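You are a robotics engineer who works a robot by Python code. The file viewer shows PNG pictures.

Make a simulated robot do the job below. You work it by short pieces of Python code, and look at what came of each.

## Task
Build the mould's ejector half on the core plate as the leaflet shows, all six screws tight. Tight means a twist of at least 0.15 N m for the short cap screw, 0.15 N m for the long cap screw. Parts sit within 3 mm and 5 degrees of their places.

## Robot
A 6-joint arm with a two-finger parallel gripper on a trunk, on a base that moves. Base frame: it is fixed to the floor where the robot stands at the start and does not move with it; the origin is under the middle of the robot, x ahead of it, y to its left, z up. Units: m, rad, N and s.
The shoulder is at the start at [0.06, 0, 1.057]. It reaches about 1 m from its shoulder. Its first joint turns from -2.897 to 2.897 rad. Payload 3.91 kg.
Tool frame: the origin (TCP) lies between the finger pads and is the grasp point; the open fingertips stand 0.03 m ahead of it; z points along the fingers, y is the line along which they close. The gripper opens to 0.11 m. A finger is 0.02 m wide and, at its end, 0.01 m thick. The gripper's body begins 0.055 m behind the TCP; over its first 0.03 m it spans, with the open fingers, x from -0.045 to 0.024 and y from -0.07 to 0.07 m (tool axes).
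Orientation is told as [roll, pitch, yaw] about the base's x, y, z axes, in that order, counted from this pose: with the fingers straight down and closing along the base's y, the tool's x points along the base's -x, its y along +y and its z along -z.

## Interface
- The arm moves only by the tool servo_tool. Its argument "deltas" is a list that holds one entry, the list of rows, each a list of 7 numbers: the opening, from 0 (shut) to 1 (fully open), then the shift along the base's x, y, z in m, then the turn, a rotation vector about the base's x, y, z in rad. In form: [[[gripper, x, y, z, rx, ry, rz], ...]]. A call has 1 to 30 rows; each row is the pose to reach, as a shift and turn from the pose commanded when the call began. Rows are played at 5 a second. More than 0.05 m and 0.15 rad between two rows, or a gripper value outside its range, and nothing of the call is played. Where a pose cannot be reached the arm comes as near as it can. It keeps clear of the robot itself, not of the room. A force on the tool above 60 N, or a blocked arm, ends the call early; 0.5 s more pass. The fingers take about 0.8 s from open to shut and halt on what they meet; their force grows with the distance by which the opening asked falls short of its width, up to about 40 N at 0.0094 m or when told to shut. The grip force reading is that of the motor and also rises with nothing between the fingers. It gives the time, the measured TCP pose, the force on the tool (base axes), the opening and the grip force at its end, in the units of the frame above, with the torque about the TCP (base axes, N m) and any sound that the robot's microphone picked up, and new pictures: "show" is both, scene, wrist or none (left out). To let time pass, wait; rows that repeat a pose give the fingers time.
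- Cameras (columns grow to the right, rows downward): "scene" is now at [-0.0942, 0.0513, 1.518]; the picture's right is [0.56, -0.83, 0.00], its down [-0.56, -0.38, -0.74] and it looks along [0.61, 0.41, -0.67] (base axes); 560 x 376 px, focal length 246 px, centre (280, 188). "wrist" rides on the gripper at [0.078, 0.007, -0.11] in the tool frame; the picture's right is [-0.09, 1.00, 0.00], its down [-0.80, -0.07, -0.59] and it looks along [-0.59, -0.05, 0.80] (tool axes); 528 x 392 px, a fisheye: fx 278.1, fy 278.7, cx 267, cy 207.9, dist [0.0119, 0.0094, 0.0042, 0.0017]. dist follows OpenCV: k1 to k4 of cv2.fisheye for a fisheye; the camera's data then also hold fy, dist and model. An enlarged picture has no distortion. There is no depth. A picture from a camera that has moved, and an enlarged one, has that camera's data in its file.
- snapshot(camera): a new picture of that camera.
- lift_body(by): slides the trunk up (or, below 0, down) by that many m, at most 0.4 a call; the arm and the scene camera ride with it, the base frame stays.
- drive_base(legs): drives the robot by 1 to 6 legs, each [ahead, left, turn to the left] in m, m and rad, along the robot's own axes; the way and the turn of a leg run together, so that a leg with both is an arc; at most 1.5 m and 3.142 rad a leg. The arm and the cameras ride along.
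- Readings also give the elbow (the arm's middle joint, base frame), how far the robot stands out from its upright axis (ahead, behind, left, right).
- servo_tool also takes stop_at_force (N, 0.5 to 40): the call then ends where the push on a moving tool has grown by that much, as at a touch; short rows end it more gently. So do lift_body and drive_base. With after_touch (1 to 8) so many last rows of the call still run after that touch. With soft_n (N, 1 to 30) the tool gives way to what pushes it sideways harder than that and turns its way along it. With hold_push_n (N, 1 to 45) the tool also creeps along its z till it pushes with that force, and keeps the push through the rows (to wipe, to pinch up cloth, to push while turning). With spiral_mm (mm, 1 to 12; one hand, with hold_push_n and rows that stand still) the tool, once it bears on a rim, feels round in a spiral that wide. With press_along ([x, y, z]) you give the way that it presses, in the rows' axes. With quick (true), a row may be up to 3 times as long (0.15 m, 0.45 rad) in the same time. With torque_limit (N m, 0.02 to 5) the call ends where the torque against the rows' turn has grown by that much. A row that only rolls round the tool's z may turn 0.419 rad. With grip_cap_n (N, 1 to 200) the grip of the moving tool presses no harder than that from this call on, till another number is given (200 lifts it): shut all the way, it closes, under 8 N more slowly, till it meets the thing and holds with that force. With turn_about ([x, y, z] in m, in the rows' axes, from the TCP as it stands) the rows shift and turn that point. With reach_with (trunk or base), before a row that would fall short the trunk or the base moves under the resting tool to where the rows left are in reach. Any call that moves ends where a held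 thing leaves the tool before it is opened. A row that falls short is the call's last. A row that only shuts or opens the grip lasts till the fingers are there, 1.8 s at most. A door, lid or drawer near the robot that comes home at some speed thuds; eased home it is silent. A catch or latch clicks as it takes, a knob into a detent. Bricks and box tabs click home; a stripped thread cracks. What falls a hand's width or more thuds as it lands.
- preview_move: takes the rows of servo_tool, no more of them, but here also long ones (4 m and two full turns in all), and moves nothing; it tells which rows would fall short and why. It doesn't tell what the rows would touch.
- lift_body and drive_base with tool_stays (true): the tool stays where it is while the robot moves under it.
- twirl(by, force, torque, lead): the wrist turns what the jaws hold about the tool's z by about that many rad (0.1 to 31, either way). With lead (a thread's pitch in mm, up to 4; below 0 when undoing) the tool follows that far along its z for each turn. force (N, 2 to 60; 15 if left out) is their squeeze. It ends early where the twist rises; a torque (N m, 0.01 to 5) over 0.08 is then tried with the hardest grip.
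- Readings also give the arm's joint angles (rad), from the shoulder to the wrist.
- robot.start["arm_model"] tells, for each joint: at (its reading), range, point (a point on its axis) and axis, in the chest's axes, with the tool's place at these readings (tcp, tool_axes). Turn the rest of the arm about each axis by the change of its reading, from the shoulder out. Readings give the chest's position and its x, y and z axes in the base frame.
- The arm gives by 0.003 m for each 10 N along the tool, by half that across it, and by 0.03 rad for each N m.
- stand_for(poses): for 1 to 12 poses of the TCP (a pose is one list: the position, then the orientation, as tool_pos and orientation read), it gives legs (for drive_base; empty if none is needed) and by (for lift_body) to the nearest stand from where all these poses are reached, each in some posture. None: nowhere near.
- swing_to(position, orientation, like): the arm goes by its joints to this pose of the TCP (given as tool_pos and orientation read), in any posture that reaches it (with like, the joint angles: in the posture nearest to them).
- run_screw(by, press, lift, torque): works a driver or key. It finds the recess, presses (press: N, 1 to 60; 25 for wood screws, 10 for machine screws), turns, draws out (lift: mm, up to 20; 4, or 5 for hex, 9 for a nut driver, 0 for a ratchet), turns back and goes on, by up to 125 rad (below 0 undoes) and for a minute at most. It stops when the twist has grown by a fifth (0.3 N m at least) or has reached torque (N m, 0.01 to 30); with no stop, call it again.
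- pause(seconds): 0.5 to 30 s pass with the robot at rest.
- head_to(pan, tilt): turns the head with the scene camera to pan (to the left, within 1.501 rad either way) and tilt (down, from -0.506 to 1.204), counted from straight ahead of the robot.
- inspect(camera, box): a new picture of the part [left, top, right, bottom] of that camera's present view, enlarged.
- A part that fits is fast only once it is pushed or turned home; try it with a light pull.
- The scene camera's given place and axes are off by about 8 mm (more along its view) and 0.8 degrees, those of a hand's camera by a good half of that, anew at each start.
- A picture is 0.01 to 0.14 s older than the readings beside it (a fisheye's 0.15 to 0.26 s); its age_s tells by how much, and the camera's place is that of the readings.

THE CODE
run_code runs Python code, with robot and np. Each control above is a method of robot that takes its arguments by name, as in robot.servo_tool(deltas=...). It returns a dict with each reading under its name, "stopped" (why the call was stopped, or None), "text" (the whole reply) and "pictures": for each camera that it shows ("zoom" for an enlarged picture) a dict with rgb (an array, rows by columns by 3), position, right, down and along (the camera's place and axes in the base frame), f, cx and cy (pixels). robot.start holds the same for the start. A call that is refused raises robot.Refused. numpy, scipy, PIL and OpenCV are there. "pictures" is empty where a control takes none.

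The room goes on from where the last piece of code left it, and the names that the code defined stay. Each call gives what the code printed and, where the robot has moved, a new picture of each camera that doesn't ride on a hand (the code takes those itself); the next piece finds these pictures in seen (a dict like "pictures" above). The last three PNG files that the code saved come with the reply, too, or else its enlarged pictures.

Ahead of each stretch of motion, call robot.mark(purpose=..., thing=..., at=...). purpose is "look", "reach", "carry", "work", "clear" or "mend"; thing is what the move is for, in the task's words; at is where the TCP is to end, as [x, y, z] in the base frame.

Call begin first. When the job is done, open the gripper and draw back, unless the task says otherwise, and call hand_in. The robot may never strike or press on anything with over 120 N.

Request:
begin()

```text
The code runs in /workdir/runs/start0.
clock: 0.0
tool_pos: [0.3791, 0.075, 1.1892]
orientation: [0.001, 0.0, -0.001]
contact_force: [-0.2, 0.5, 0.7]
moment: [0.01, 0.0, 0.01]
finger_gap: 0.1097
finger_force: 0.1
joint angles: [-0.429, 0.049, 0.0, 1.646, 0.0, 1.447, 0.429]
elbow: [0.0325, -0.0122, 1.4882]
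trunk travel left (down, up): [-0.472, 0.068]
robot x, y, heading: [0.0002, 0.0009, 0.001]
stands out: [0.427, 0.28, 0.28, 0.28]
chest position: [0.0007, -0.0001, 1.0575]
chest axes: [[1.0, 0.0, -0.0001], [0.0, 1.0, -0.0002], [0.0001, 0.0002, 1.0]]
head pan, tilt: [0.593, 0.735]
at 0 s; pictures: scene
```

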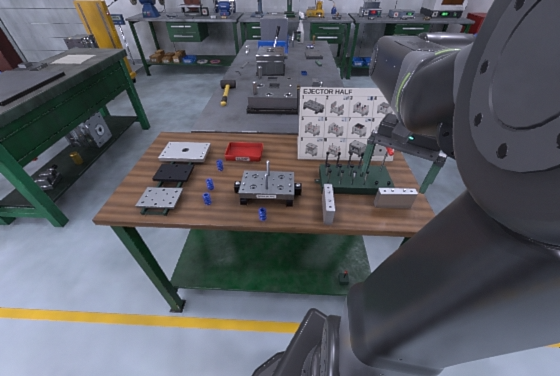

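```python
print(robot.start.keys())
for k,v in robot.start.items():
    if k!='pictures': print(k, v)
from PIL import Image
def save(p,name):
    Image.fromarray(np.asarray(p['rgb']).astype(np.uint8)).save(name)
r=robot.inspect(camera='scene',box=[295,82,400,165]); save(r['pictures']['zoom'],'z1.png')
print({k:v for k,v in r['pictures']['zoom'].items() if k!='rgb'}, r['pictures']['zoom']['rgb'].shape)
r=robot.inspect(camera='scene',box=[130,130,310,230]); save(r['pictures']['zoom'],'z2.png')
r=robot.inspect(camera='scene',box=[300,130,440,230]); save(r['pictures']['zoom'],'z3.png')
```

```text
dict_keys(['stopped', 'text', 'clock', 'tool_pos', 'orientation', 'contact_force', 'moment', 'finger_gap', 'finger_force', 'joint angles', 'elbow', 'trunk travel left (down, up)', 'robot x, y, heading', 'stands out', 'chest position', 'chest axes', 'head pan, tilt', 'pictures', 'arm_model'])
stopped None
text clock: 0.0
tool_pos: [0.3791, 0.075, 1.1892]
orientation: [0.001, 0.0, -0.001]
contact_force: [-0.2, 0.5, 0.7]
moment: [0.01, 0.0, 0.01]
finger_gap: 0.1097
finger_force: 0.1
joint angles: [-0.429, 0.049, 0.0, 1.646, 0.0, 1.447, 0.429]
elbow: [0.0325, -0.0122, 1.4882]
trunk travel left (down, up): [-0.472, 0.068]
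robot x, y, heading: [0.0002, 0.0009, 0.001]
stands out: [0.427, 0.28, 0.28, 0.28]
chest position: [0.0007, -0.0001, 1.0575]
chest axes: [[1.0, 0.0, -0.0001], [0.0, 1.0, -0.0002], [0.0001, 0.0002, 1.0]]
head pan, tilt: [0.593, 0.735]
clock 0.0
tool_pos [0.3791, 0.075, 1.1892]
orientation [0.001, 0.0, -0.001]
contact_force [-0.2, 0.5, 0.7]
moment [0.01, 0.0, 0.01]
finger_gap 0.1097
finger_force 0.1
joint angles [-0.429, 0.049, 0.0, 1.646, 0.0, 1.447, 0.429]
elbow [0.0325, -0.0122, 1.4882]
trunk travel left (down, up) [-0.472, 0.068]
robot x, y, heading [0.0002, 0.0009, 0.001]
stands out [0.427, 0.28, 0.28, 0.28]
chest position [0.0007, -0.0001, 1.0575]
chest axes [[1.0, 0.0, -0.0001], [0.0, 1.0, -0.0002], [0.0001, 0.0002, 1.0]]
head pan, tilt [0.593, 0.735]
arm_model {'at': [-0.42848, 0.04817, 0.0, 1.64585, -0.00017, 1.4474, 0.42848], 'range': [[-2.86234, 2.86234], [-1.46608, 2.05949], [0.0, 0.0], [0.03491, 2.6529], [-2.86234, 2.86234], [-2.00713, 2.00713], [-3.00197, 3.00197]], 'point': [[0.0599, -0.0002, -0.1799], [0.0599, -0.0002, 0.0001], [0.0655, 0.0023, 0.129], [0.0333, -0.0125, 0.432], [0.1317, 0.0325, 0.3683], [0.3797, 0.0743, 0.3382], [0.3797, 0.0743, 0.2682]], 'axis': [[0.0001, 0.0002, -1.0], [-0.4156, 0.9096, 0.0001], [0.0, 0.0, 0.0], [-0.4156, 0.9096, 0.0001], [0.9027, 0.4124, -0.1229], [-0.4156, 0.9096, 0.0001], [0.0002, 0.0001, -1.0]], 'slides': [False, False, False, False, False, False, False], 'tcp': [0.3797, 0.0743, 0.1332], 'tool_axes': [[-1.0, -0.0001, -0.0002], [-0.0001, 1.0, 0.0001], [0.0002, 0.0001, -1.0]]}
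{'position': array([-0.0942,  0.0513,  1.518 ]), 'right': array([ 5.592e-01, -8.291e-01,  1.000e-04]), 'down': array([-0.5563, -0.3753, -0.7414]), 'along': array([ 0.6147,  0.4145, -0.671 ]), 'f': 1115.6, 'cx': -25.8, 'cy': 480.2, 'age_s': 0.022} (376, 560, 3)
at 0 s; pictures: z1.png, z2.png, z3.png
```

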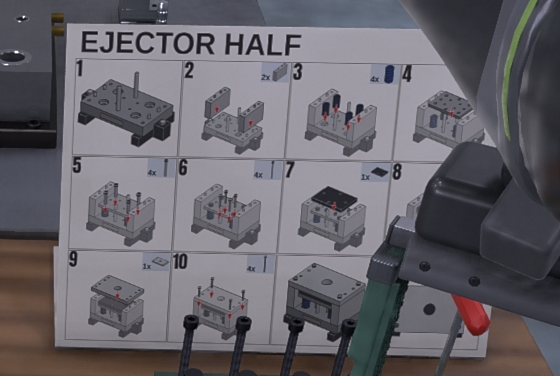

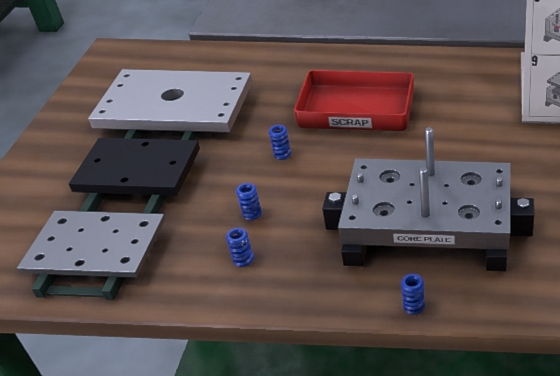

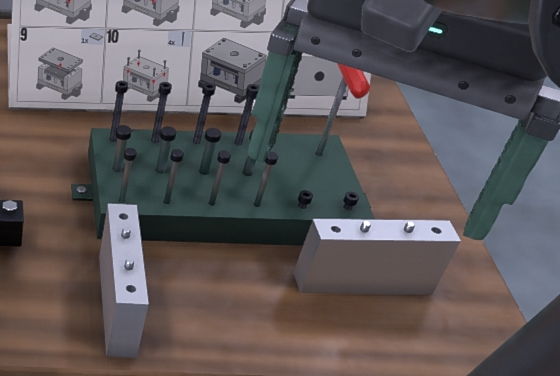

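```python
def zoom(box,name,cam='scene',up=2):
    r=robot.inspect(camera=cam,box=list(box)); p=r['pictures']['zoom']
    im=Image.fromarray(np.asarray(p['rgb']).astype(np.uint8))
    if up!=1: im=im.resize((int(im.width*up),int(im.height*up)),Image.LANCZOS)
    im.save(name); return p
zoom([298,92,352,128],'z1.png')
zoom([338,92,392,128],'z2.png')
zoom([296,126,356,166],'z3.png')
```

```text
at 0 s; pictures: z1.png, z2.png, z3.png
```

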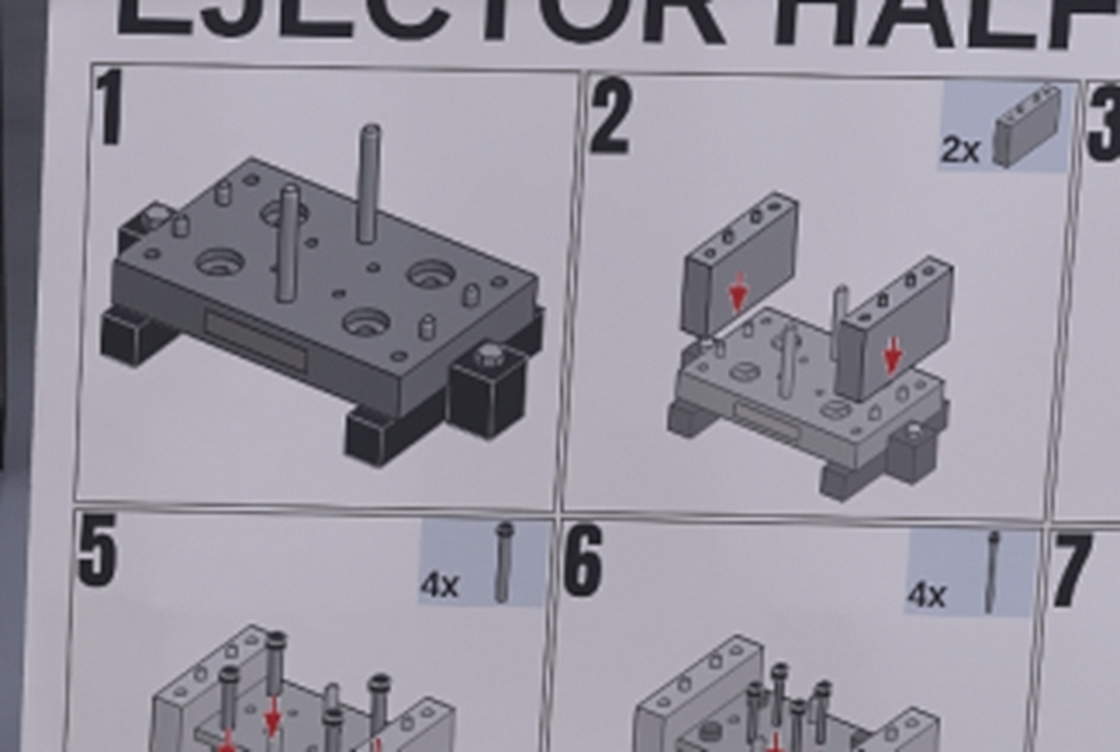

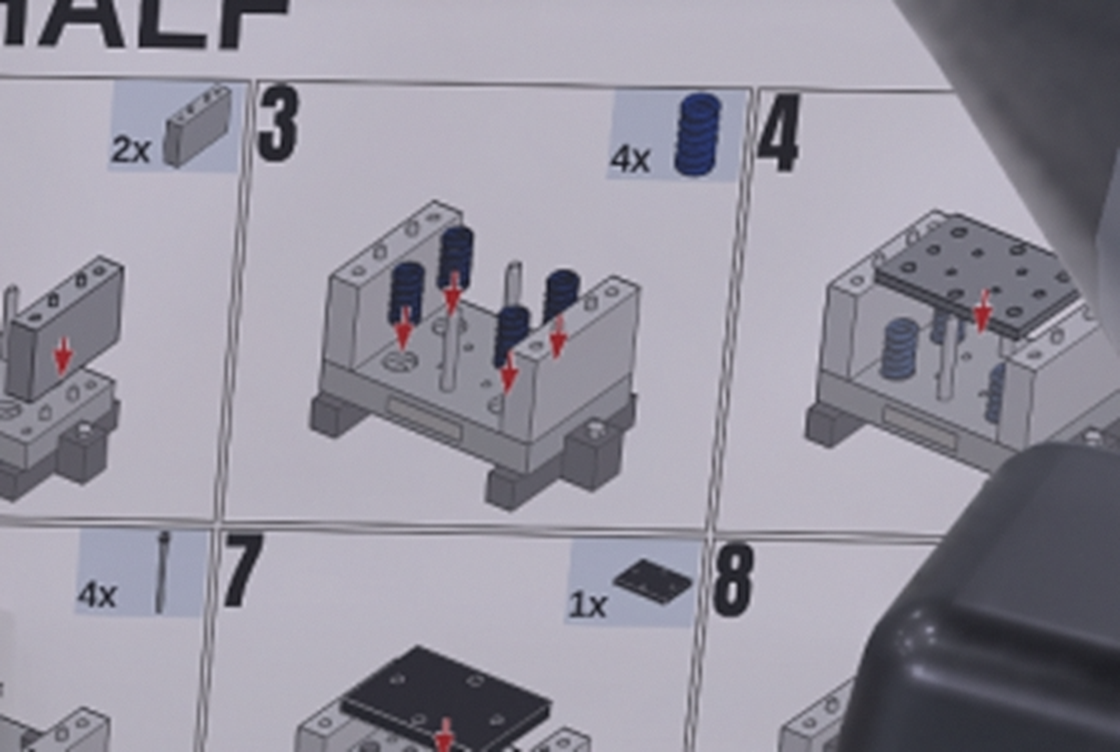

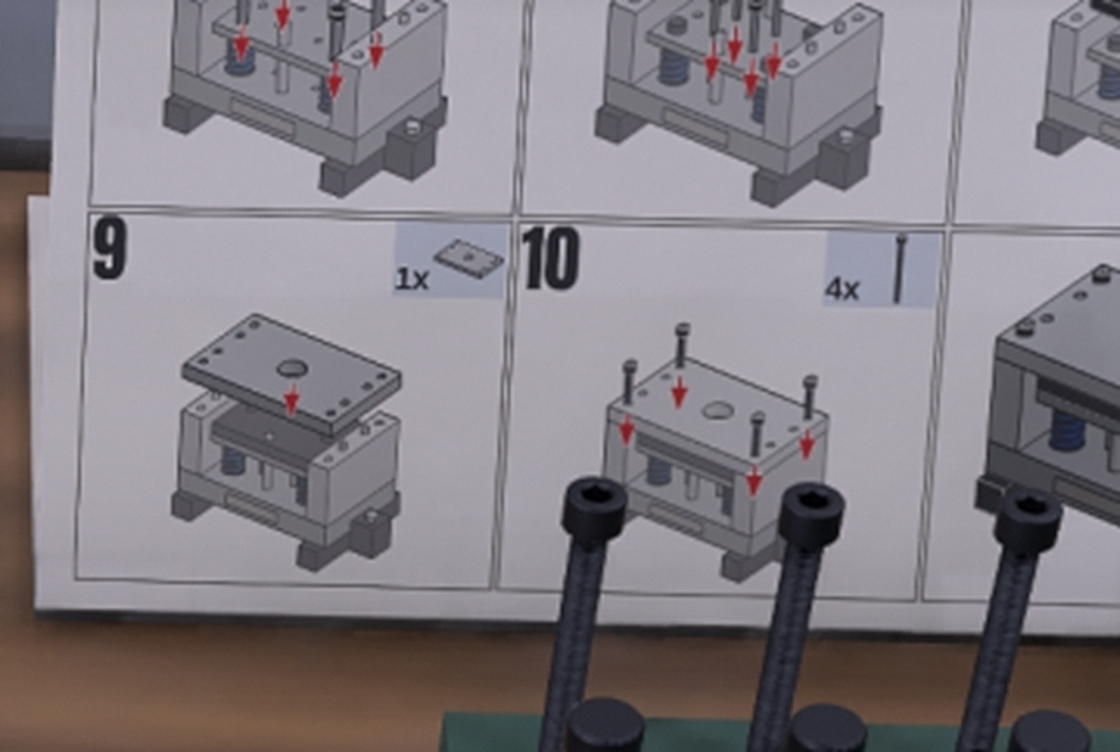

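```python
zoom([298,112,352,148],'z1.png')
zoom([338,112,398,166],'z2.png')
r=robot.snapshot(camera='wrist'); p=r['pictures']['wrist']
print({k:v for k,v in p.items() if k!='rgb'})
Image.fromarray(p['rgb']).resize((1056,784),Image.LANCZOS).save('z3.png')
```

```text
{'position': array([0.3023, 0.0835, 1.3009]), 'right': array([ 8.770e-02,  9.961e-01, -5.000e-04]), 'down': array([ 0.8001, -0.0702,  0.5958]), 'along': array([ 0.5933, -0.0527, -0.8032]), 'f': 278.1, 'cx': 267.0, 'cy': 207.9, 'fy': 278.7, 'dist': array([0.0119, 0.0094, 0.0042, 0.0017]), 'model': 'fisheye', 'age_s': 0.198}
at 0 s; pictures: z1.png, z2.png, z3.png
```

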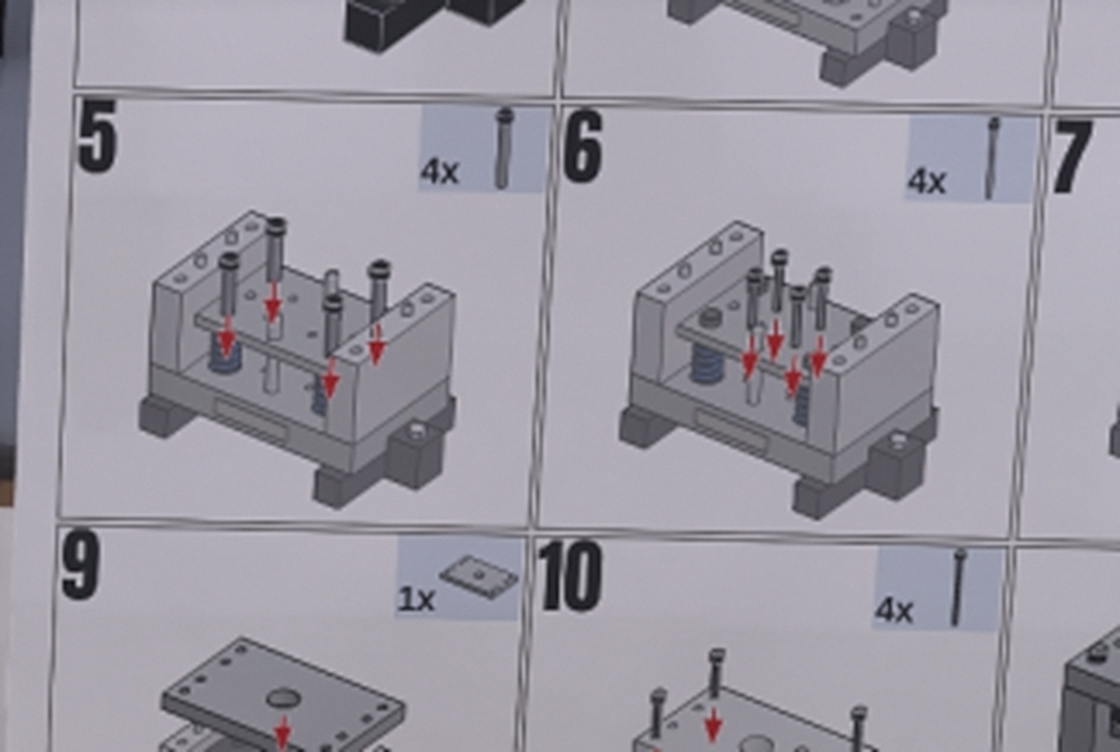

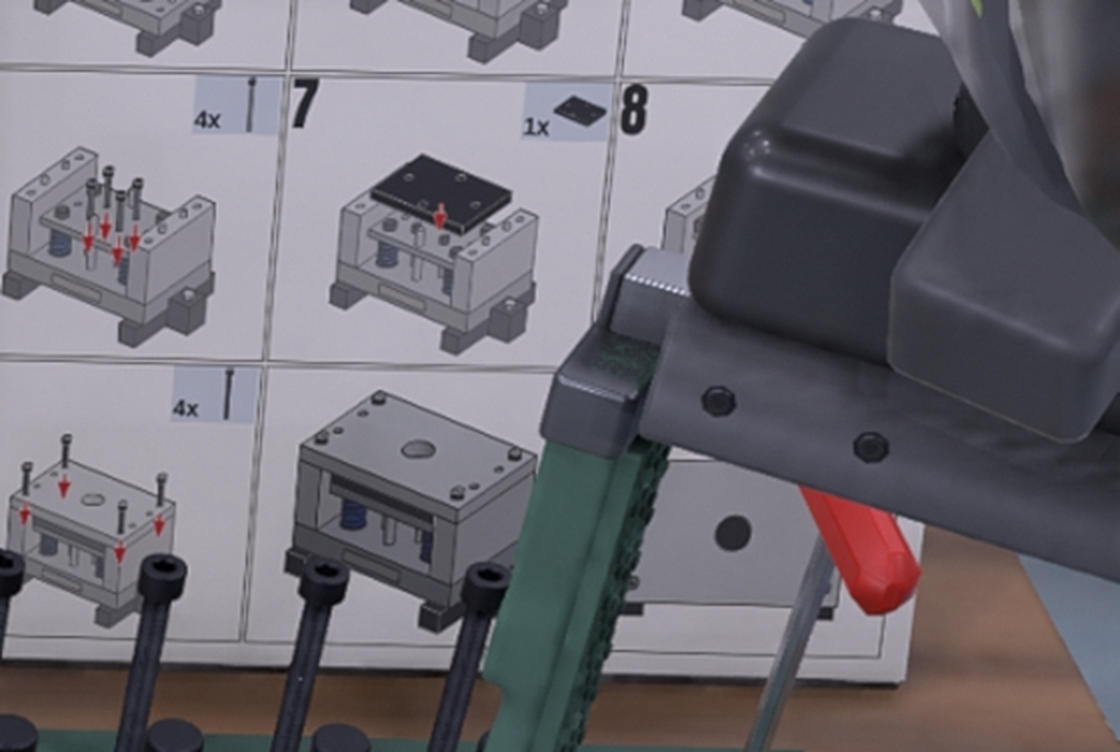

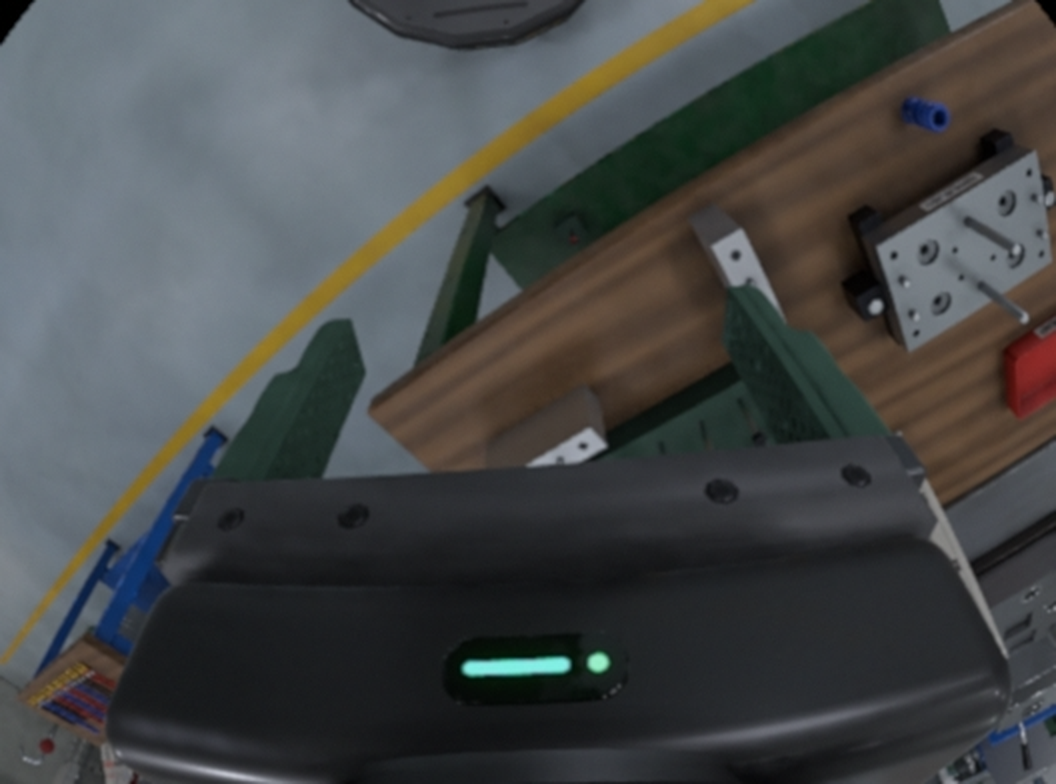

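```python
import cv2, pickle, os
from scipy.spatial.transform import Rotation as Rot
from scipy.optimize import least_squares
from PIL import ImageDraw
np.set_printoptions(precision=4,suppress=True,linewidth=150)
def camR(p): 
    M=np.stack([p['right'],p['down'],p['along']],1).astype(float)
    u,s,vt=np.linalg.svd(M); return u@vt
def ray_cam(p,uv):
    u,v=uv
    if p.get('model')=='fisheye':
        x=(u-p['cx'])/p['f']; y=(v-p['cy'])/p['fy']; td=np.hypot(x,y); th=td; k=p['dist']
        for i in range(20): th=td/(1+k[0]*th**2+k[1]*th**4+k[2]*th**6+k[3]*th**8)
        d=np.array([x/td*np.sin(th),y/td*np.sin(th),np.cos(th)])
    else:
        d=np.array([(u-p['cx'])/p['f'],(v-p['cy'])/p.get('fy',p['f']),1.0])
    return d/np.linalg.norm(d)
def ray(p,uv): return np.array(p['position'],float), camR(p)@ray_cam(p,uv)
def proj_cam(p,c):
    c=np.atleast_2d(c)
    if p.get('model')=='fisheye':
        rr=np.hypot(c[:,0],c[:,1]); th=np.arctan2(rr,c[:,2]); k=p['dist']
        td=th*(1+k[0]*th**2+k[1]*th**4+k[2]*th**6+k[3]*th**8)
        return np.stack([p['cx']+p['f']*td*c[:,0]/rr,p['cy']+p['fy']*td*c[:,1]/rr],1)
    return np.stack([p['cx']+p['f']*c[:,0]/c[:,2],p['cy']+p.get('fy',p['f'])*c[:,1]/c[:,2]],1)
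def proj(p,X):
    X=np.array(X,float); o=proj_cam(p,(np.atleast_2d(X)-p['position'])@camR(p))
    return o[0] if X.ndim==1 else o
def onz(p,uv,z):
    o,d=ray(p,uv); return o+d*(z-o[2])/d[2]
def tri(rays):
    A=np.zeros((3,3));b=np.zeros(3)
    for o,d in rays:
        M=np.eye(3)-np.outer(d,d);A+=M;b+=M@o
    X=np.linalg.solve(A,b)
    return X,[float(np.linalg.norm(np.cross(X-o,d))) for o,d in rays]
S0=zoom([228,155,308,215],'z1.png')
W0=zoom([400,50,528,190],'z2.png',cam='wrist')
print({k:v for k,v in S0.items() if k!='rgb'},S0['rgb'].shape)
print({k:v for k,v in W0.items() if k!='rgb'},W0['rgb'].shape)
Sfull=robot.snapshot(camera='scene')['pictures']['scene']
Wfull=p
Image.fromarray(Sfull['rgb']).resize((1680,1128),Image.LANCZOS).save('z3.png')
```

```text
{'position': array([-0.0942,  0.0513,  1.518 ]), 'right': array([ 0.5592, -0.8291,  0.0001]), 'down': array([-0.5563, -0.3753, -0.7414]), 'along': array([ 0.6147,  0.4145, -0.671 ]), 'f': 1543.3, 'cx': 355.2, 'cy': 206.8, 'age_s': 0.022} (376, 560, 3)
{'position': array([0.3023, 0.0835, 1.3009]), 'right': array([ 0.0877,  0.9961, -0.0005]), 'down': array([ 0.8001, -0.0702,  0.5958]), 'along': array([ 0.5933, -0.0527, -0.8032]), 'f': 522.1, 'cx': -270.1, 'cy': 522.9, 'age_s': 0.198} (528, 528, 3)
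at 0 s; pictures: z1.png, z2.png, z3.png
```

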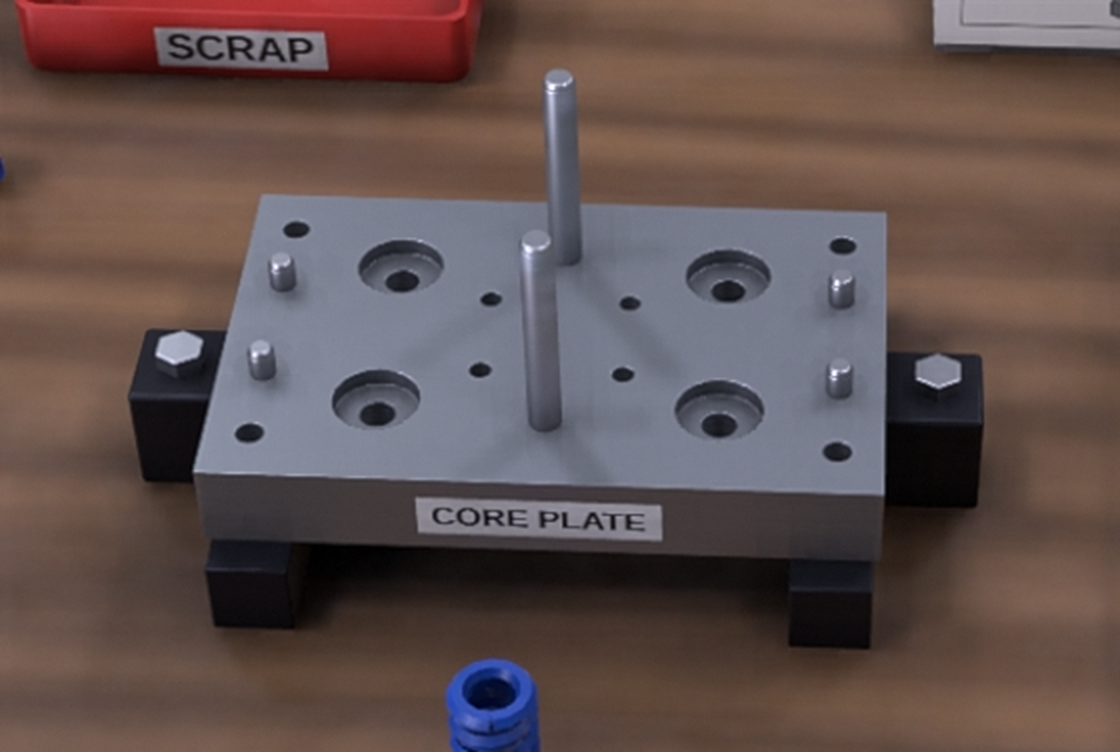

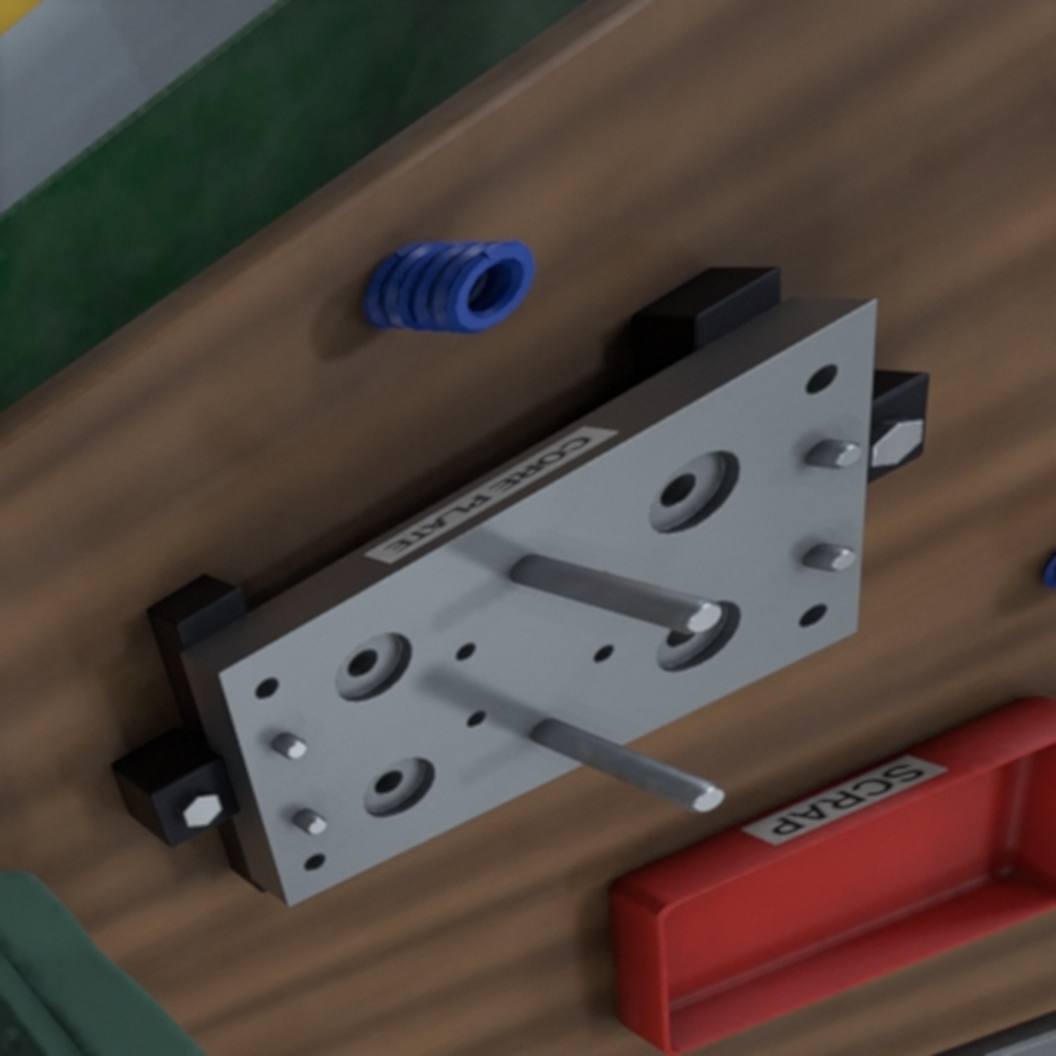

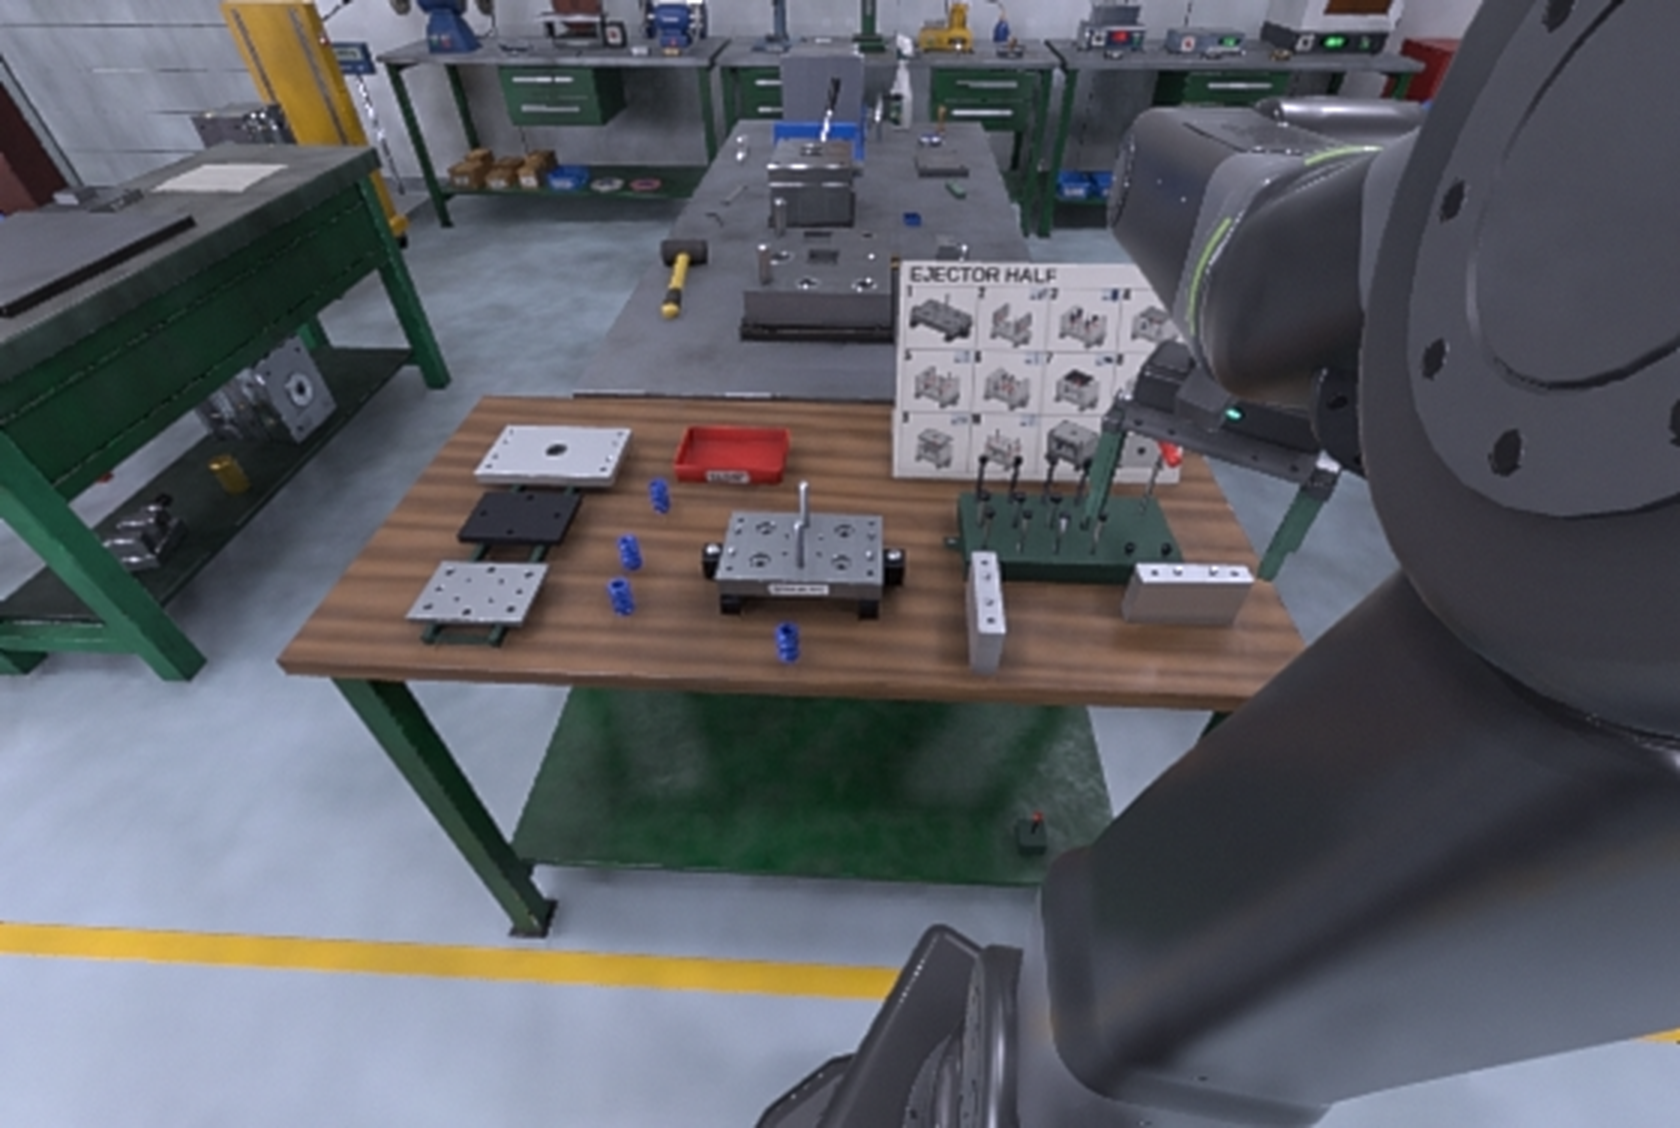

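```python
pairs={'FL':((195,472),(877,298)),'FR':((885,494),(219,672)),'BR':((887,212),(289,906)),'BL':((261,195),(858,631)),
'hFL':((249,432),(821,379)),'hFR':((837,452),(266,688)),'hBR':((842,245),(314,862)),'hBL':((296,229),(813,615)),
'gF':((536,240),(703,616)),'gB':((559,77),(708,797)),'spr':((492,688),(495,286))}
P0={}
for k,(a,b) in pairs.items():
    X,e=tri([ray(S0,np.array(a)/2),ray(W0,np.array(b)/2)]);P0[k]=X;print(k,X,np.round(e,4))
print(np.linalg.norm(P0['FL']-P0['FR']),np.linalg.norm(P0['BL']-P0['BR']),np.linalg.norm(P0['FL']-P0['BL']),np.linalg.norm(P0['FR']-P0['BR']))
d=P0['FL']-P0['FR']+P0['BL']-P0['BR'];print(np.arctan2(-d[0],d[1]))
```

```text
FL [0.3499 0.523  0.9121] [0.0092 0.0092]
FR [0.4431 0.3507 0.9242] [0.0078 0.0078]
BR [0.5464 0.4141 0.9246] [0.0097 0.0097]
BL [0.4559 0.5889 0.9118] [0.0105 0.0105]
hFL [0.3709 0.5208 0.9121] [0.0096 0.0096]
hFR [0.4519 0.3719 0.9217] [0.0082 0.0082]
hBR [0.5275 0.4182 0.9225] [0.0097 0.0097]
hBL [0.4481 0.5678 0.9127] [0.0106 0.0106]
gF [0.4205 0.4523 0.9804] [0.0097 0.0097]
gB [0.4823 0.4901 0.9809] [0.0108 0.0108]
spr [0.3358 0.4067 0.9077] [0.0079 0.0079]
0.19625974586655115 0.1972416852733283 0.12484742038213485 0.12111378370492636
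0.48697907065736495
at 0 s; pictures: none, as the robot has not moved
```

```python
zt=0.868
pts={'core':((801,545),0.915),'ret':((478,593),0.89),'ej':((520,517),0.89),'clamp':((556,450),0.90),'s1':((659,484),0.908),'s2':((627,540),0.908),'s3':((619,584),0.908),'s4':((787,629),0.908),
'rail1':((987,592),0.945),'rail2':((1195,573),0.945),'rackFL':((968,562),0.895),'rackBL':((958,492),0.895),'rackBR':((1152,499),0.895),'key':((1146,508),0.895),
'tFL':((278,660),zt),'tF2':((1230,700),zt),'tBL':((482,397),zt),'leafL':((895,478),zt),'leafR':((1180,483),zt),'scrap':((732,450),0.88)}
Q={k:onz(Sfull,np.array(v[0])/3,v[1]) for k,v in pts.items()}
d=Q['tF2']-Q['tFL'];th=np.arctan2(d[0],-d[1]);print('table yaw',th)
ef=np.array([np.cos(th),np.sin(th),0]);el=np.array([-np.sin(th),np.cos(th),0])
for k,v in Q.items(): print(k,v,'table frame',np.round([(v-Q['core'])@ef,(v-Q['core'])@el],3),'dist',round(np.hypot(v[0]-0.06,v[1]),3))
print('robot',-Q['core']@ef,-Q['core']@el)
poses=[list(Q[k])+[0,0,th] for k in ['core','ret','ej','clamp','rail2','key']]+[[Q['core'][0],Q['core'][1],1.18,0,0,th],[Q['key'][0],Q['key'][1],1.15,0,0,th]]
print(robot.stand_for(poses=[[float(x) for x in q] for q in poses])['text'])
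zoom([135,178,195,222],'z1.png');zoom([145,135,215,187],'z2.png');zoom([315,145,395,200],'z3.png')
```

```text
table yaw 0.5403998828584066
core [0.4603 0.4841 0.915 ] table frame [0. 0.] dist 0.628
ret [0.1919 0.7742 0.89  ] table frame [-0.081  0.387] dist 0.785
ej [0.3164 0.8539 0.89  ] table frame [0.067 0.391] dist 0.892
clamp [0.4449 0.9295 0.9   ] table frame [0.216 0.39 ] dist 1.006
s1 [0.4613 0.7309 0.908 ] table frame [0.128 0.211] dist 0.834
s2 [0.3504 0.6789 0.908 ] table frame [0.006 0.224] dist 0.738
s3 [0.2874 0.627  0.908 ] table frame [-0.075  0.212] dist 0.667
s4 [0.3413 0.4166 0.908 ] table frame [-0.137  0.003] dist 0.503
rail1 [0.4835 0.2442 0.945 ] table frame [-0.103 -0.218] dist 0.489
rail2 [0.6444 0.0611 0.945 ] table frame [-0.06  -0.457] dist 0.588
rackFL [0.5698 0.3045 0.895 ] table frame [ 0.002 -0.21 ] dist 0.594
rackBL [0.6947 0.3829 0.895 ] table frame [ 0.149 -0.207] dist 0.741
rackBR [0.8311 0.1515 0.895 ] table frame [ 0.147 -0.476] dist 0.786
key [0.8061 0.1522 0.895 ] table frame [ 0.126 -0.462] dist 0.761
tFL [0.005  0.8951 0.868 ] table frame [-0.179  0.587] dist 0.897
tF2 [ 0.5558 -0.0229  0.868 ] table frame [-0.179 -0.484] dist 0.496
tBL [0.5119 1.2144 0.868 ] table frame [0.42 0.6 ] dist 1.296
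leafL [0.7074 0.492  0.868 ] table frame [ 0.216 -0.12 ] dist 0.813
leafR [0.9342 0.1331 0.868 ] table frame [ 0.226 -0.545] dist 0.884
scrap [0.615  0.7316 0.88  ] table frame [0.26  0.133] dist 0.918
robot -0.6437182566242702 -0.1782946001462031
legs: [[0.15, 0.225, 0.0], [0.0, 0.0, 0.262]]
by: 0.0
at 0 s; pictures: scene, z1.png, z2.png, z3.png
```

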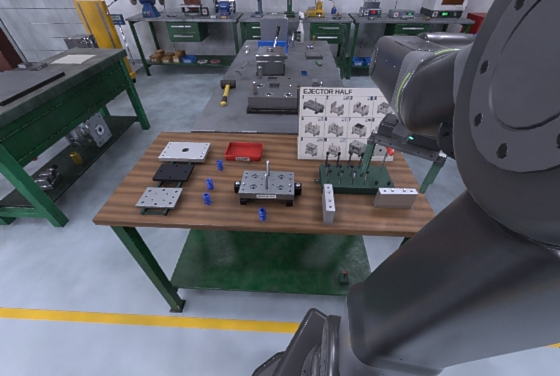

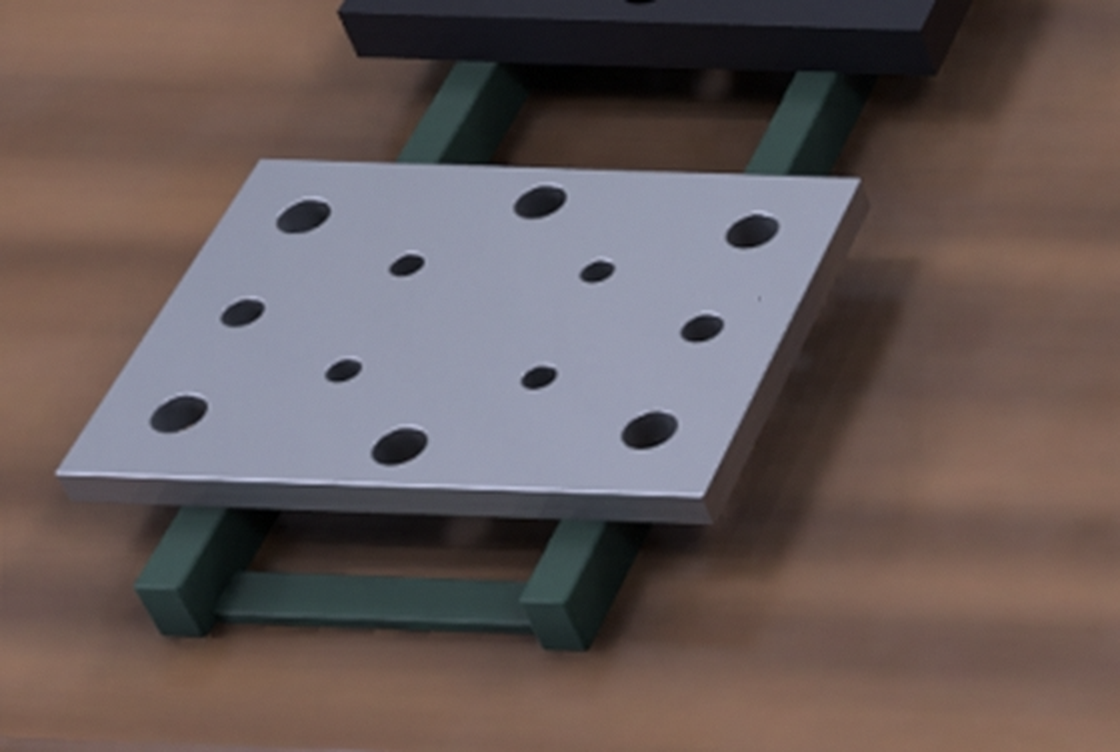

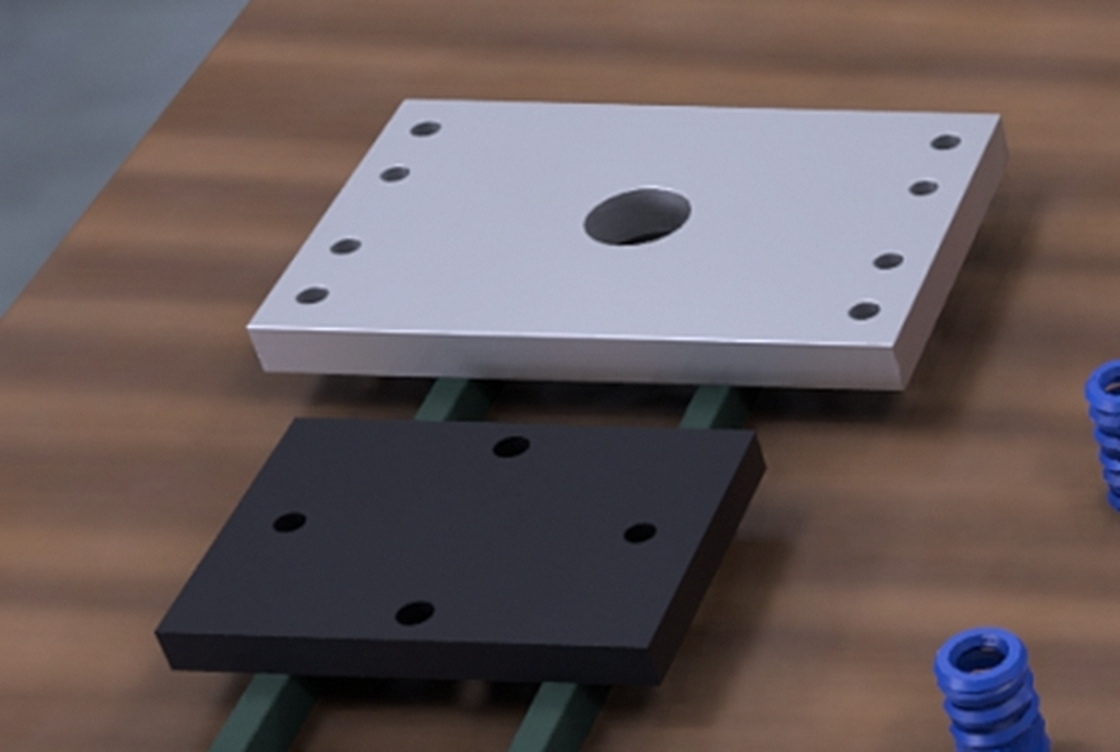

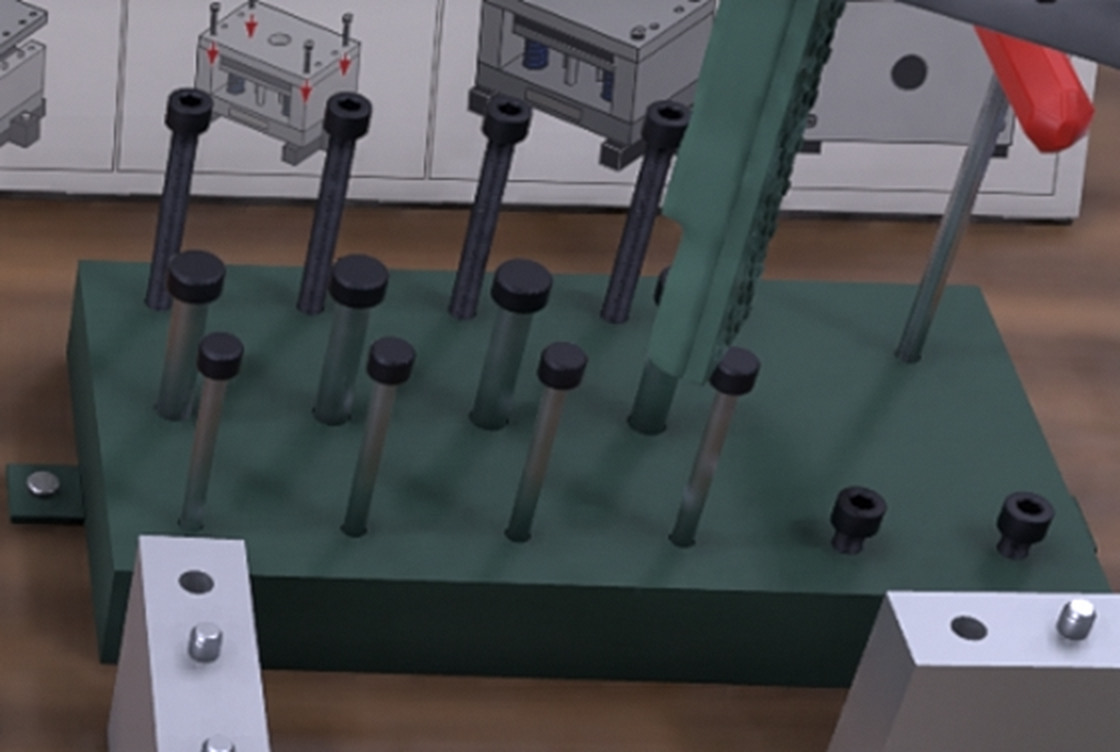

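```python
A1=zoom([135,178,195,222],'z1.png');A2=zoom([145,135,215,187],'z2.png')
def tf(X): return np.round([(X-Q['core'])@ef,(X-Q['core'])@el],4)
def quad(p,cs,z):
    X=[onz(p,np.array(c)/2,z) for c in cs]
    print([tf(x) for x in X],[round(np.linalg.norm(X[i]-X[(i+1)%4]),4) for i in range(4)])
    return X
print('core');quad(S0,[(195,472),(885,494),(887,212),(261,195)],0.915)
for z in (0.885,0.895):
    print(z)
    quad(A1,[(55,473),(705,497),(860,178),(260,159)],z)
    quad(A2,[(155,631),(647,648),(755,430),(295,418)],z+0.003)
    quad(A2,[(247,326),(894,346),(1001,114),(404,99)],z+0.007)
zoom([315,175,425,230],'z1.png');zoom([195,152,245,210],'z2.png');zoom([320,255,370,295],'z3.png')
```

```text
core
[array([-0.0654,  0.0948]), array([-0.064 , -0.1018]), array([ 0.0643, -0.101 ]), array([0.0624, 0.0966])] [np.float64(0.1966), np.float64(0.1283), np.float64(0.1975), np.float64(0.1278)]
0.885
[array([-0.1202,  0.4584]), array([-0.1198,  0.3211]), array([-0.0218,  0.323 ]), array([-0.0227,  0.4599])] [np.float64(0.1373), np.float64(0.098), np.float64(0.1369), np.float64(0.0975)]
[array([0.0254, 0.4625]), array([0.0255, 0.3249]), array([0.1248, 0.3265]), array([0.1234, 0.4641])] [np.float64(0.1376), np.float64(0.0993), np.float64(0.1376), np.float64(0.098)]
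[array([0.1631, 0.4942]), array([0.1632, 0.2952]), array([0.2939, 0.2973]), array([0.2925, 0.4966])] [np.float64(0.1989), np.float64(0.1307), np.float64(0.1993), np.float64(0.1295)]
0.895
[array([-0.1294,  0.4498]), array([-0.1289,  0.3147]), array([-0.0325,  0.3166]), array([-0.0334,  0.4513])] [np.float64(0.1351), np.float64(0.0965), np.float64(0.1347), np.float64(0.096)]
[array([0.0139, 0.4538]), array([0.014 , 0.3184]), array([0.1117, 0.3199]), array([0.1103, 0.4554])] [np.float64(0.1354), np.float64(0.0978), np.float64(0.1354), np.float64(0.0964)]
[array([0.1493, 0.4849]), array([0.1495, 0.2892]), array([0.278 , 0.2911]), array([0.2767, 0.4873])] [np.float64(0.1958), np.float64(0.1286), np.float64(0.1961), np.float64(0.1274)]
at 0 s; pictures: z1.png, z2.png, z3.png
```

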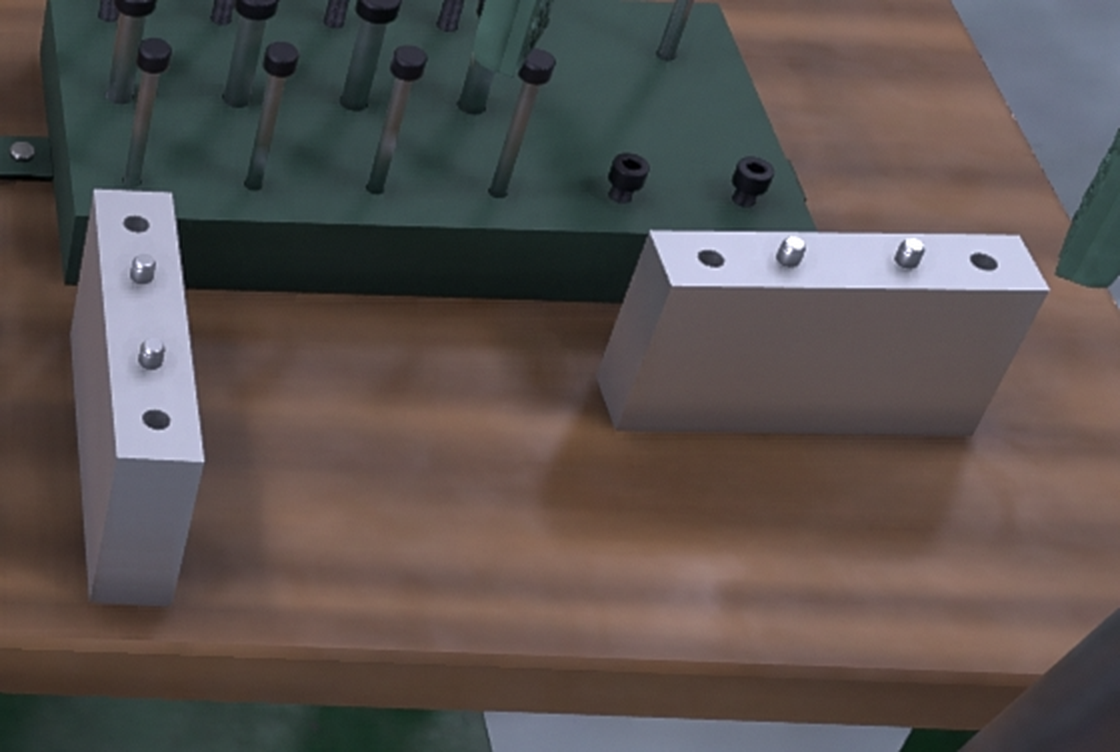

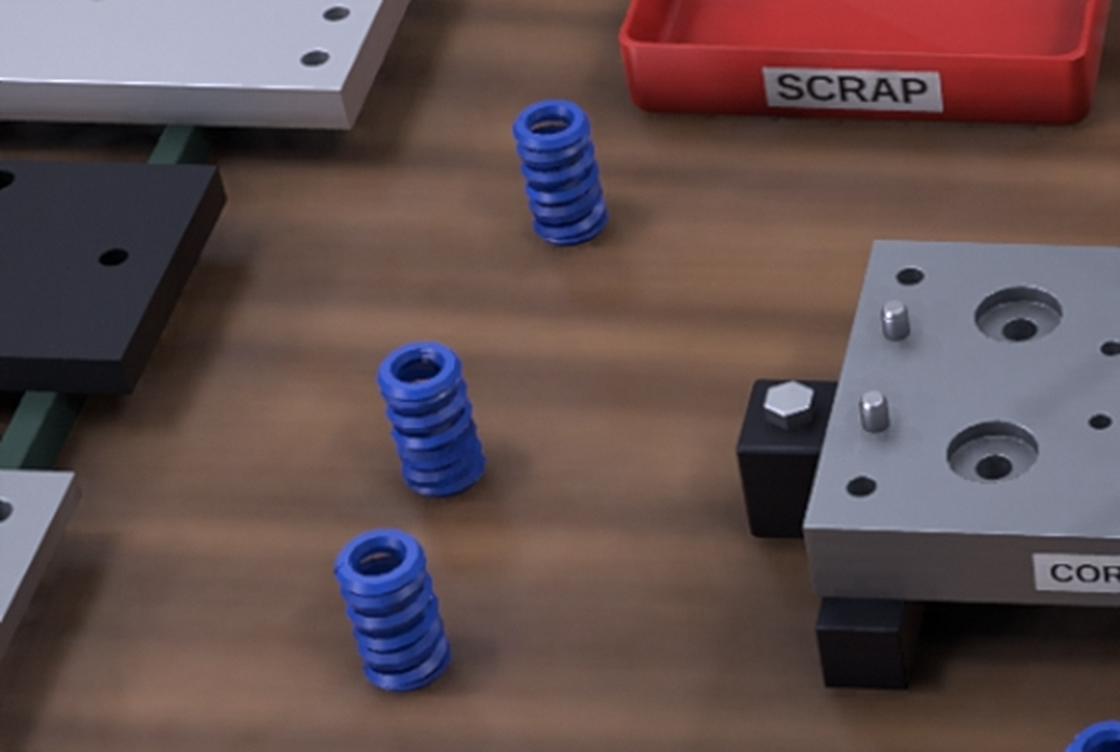

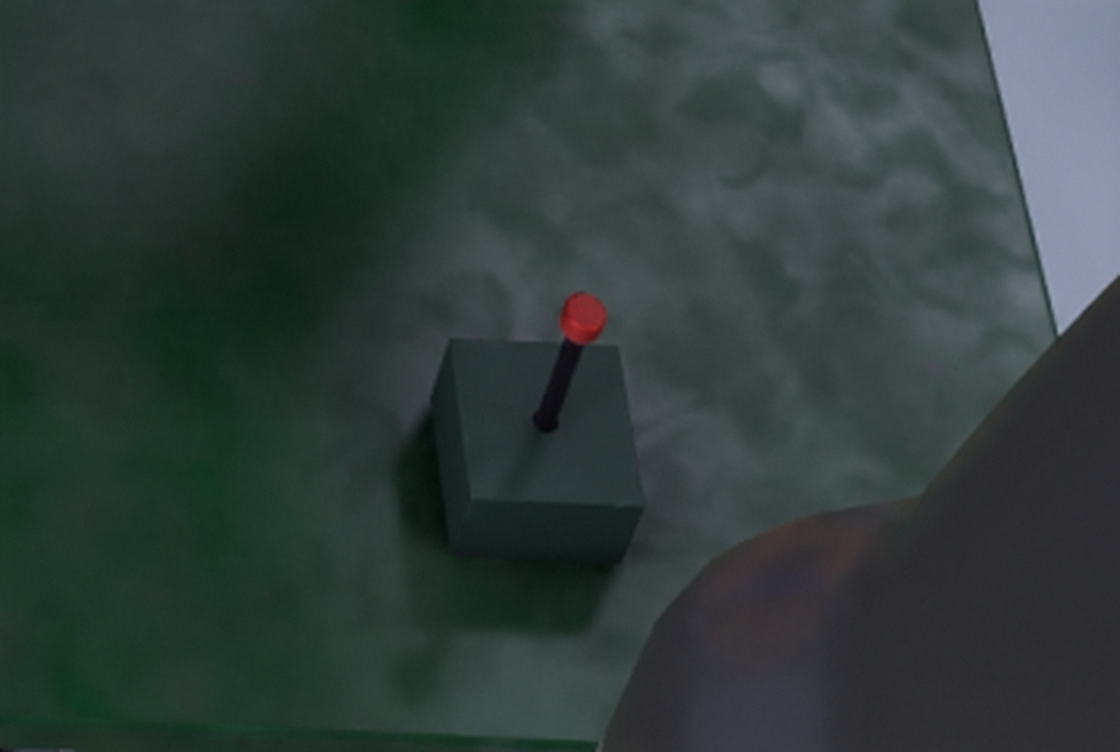

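```python
tgt=Q['core']+(-0.495)*ef+0.045*el; dth=-0.46
V=np.array([[np.sin(dth),-(1-np.cos(dth))],[1-np.cos(dth),np.sin(dth)]])/dth
v=np.linalg.solve(V,tgt[:2]);print(tgt,v)
robot.mark(purpose='reach',thing='spacer block',at=[0.386,0.167,1.189])
r=robot.drive_base(legs=[[float(v[0]),float(v[1]),dth]])
print(r['text'])
S1full=r['pictures']['scene'];print({k:v for k,v in S1full.items() if k!='rgb'})
Image.fromarray(S1full['rgb']).resize((1680,1128),Image.LANCZOS).save('z1.png')
W1full=robot.snapshot(camera='wrist')['pictures']['wrist']
Image.fromarray(W1full['rgb']).resize((1056,784),Image.LANCZOS).save('z2.png')
last=r
```

```text
[0.0126 0.268  0.915 ] [-0.0492  0.2662]
clock: 2.0
tool_pos: [0.3881, 0.167, 1.1899]
orientation: [0.001, 0.001, -0.471]
contact_force: [0.5, 0.2, -0.4]
moment: [0.02, -0.01, -0.02]
finger_gap: 0.1097
finger_force: 0.1
joint angles: [-0.428, 0.047, 0.0, 1.646, 0.0, 1.447, 0.428]
elbow: [0.0407, 0.245, 1.4911]
trunk travel left (down, up): [-0.472, 0.068]
robot x, y, heading: [0.0175, 0.272, -0.472]
stands out: [0.427, 0.28, 0.28, 0.28]
chest position: [0.015, 0.2719, 1.0568]
chest axes: [[0.8918, -0.4524, -0.0002], [0.4524, 0.8918, 0.0005], [-0.0001, -0.0005, 1.0]]
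head pan, tilt: [0.593, 0.735]
{'position': array([-0.0454,  0.3599,  1.5181]), 'right': array([ 0.1235, -0.9923, -0.0005]), 'down': array([-0.6657, -0.0825, -0.7417]), 'along': array([ 0.7359,  0.092 , -0.6708]), 'f': 246.3, 'cx': 280.0, 'cy': 188.0, 'age_s': 0.048}
at 2 s; pictures: scene, z1.png, z2.png
```

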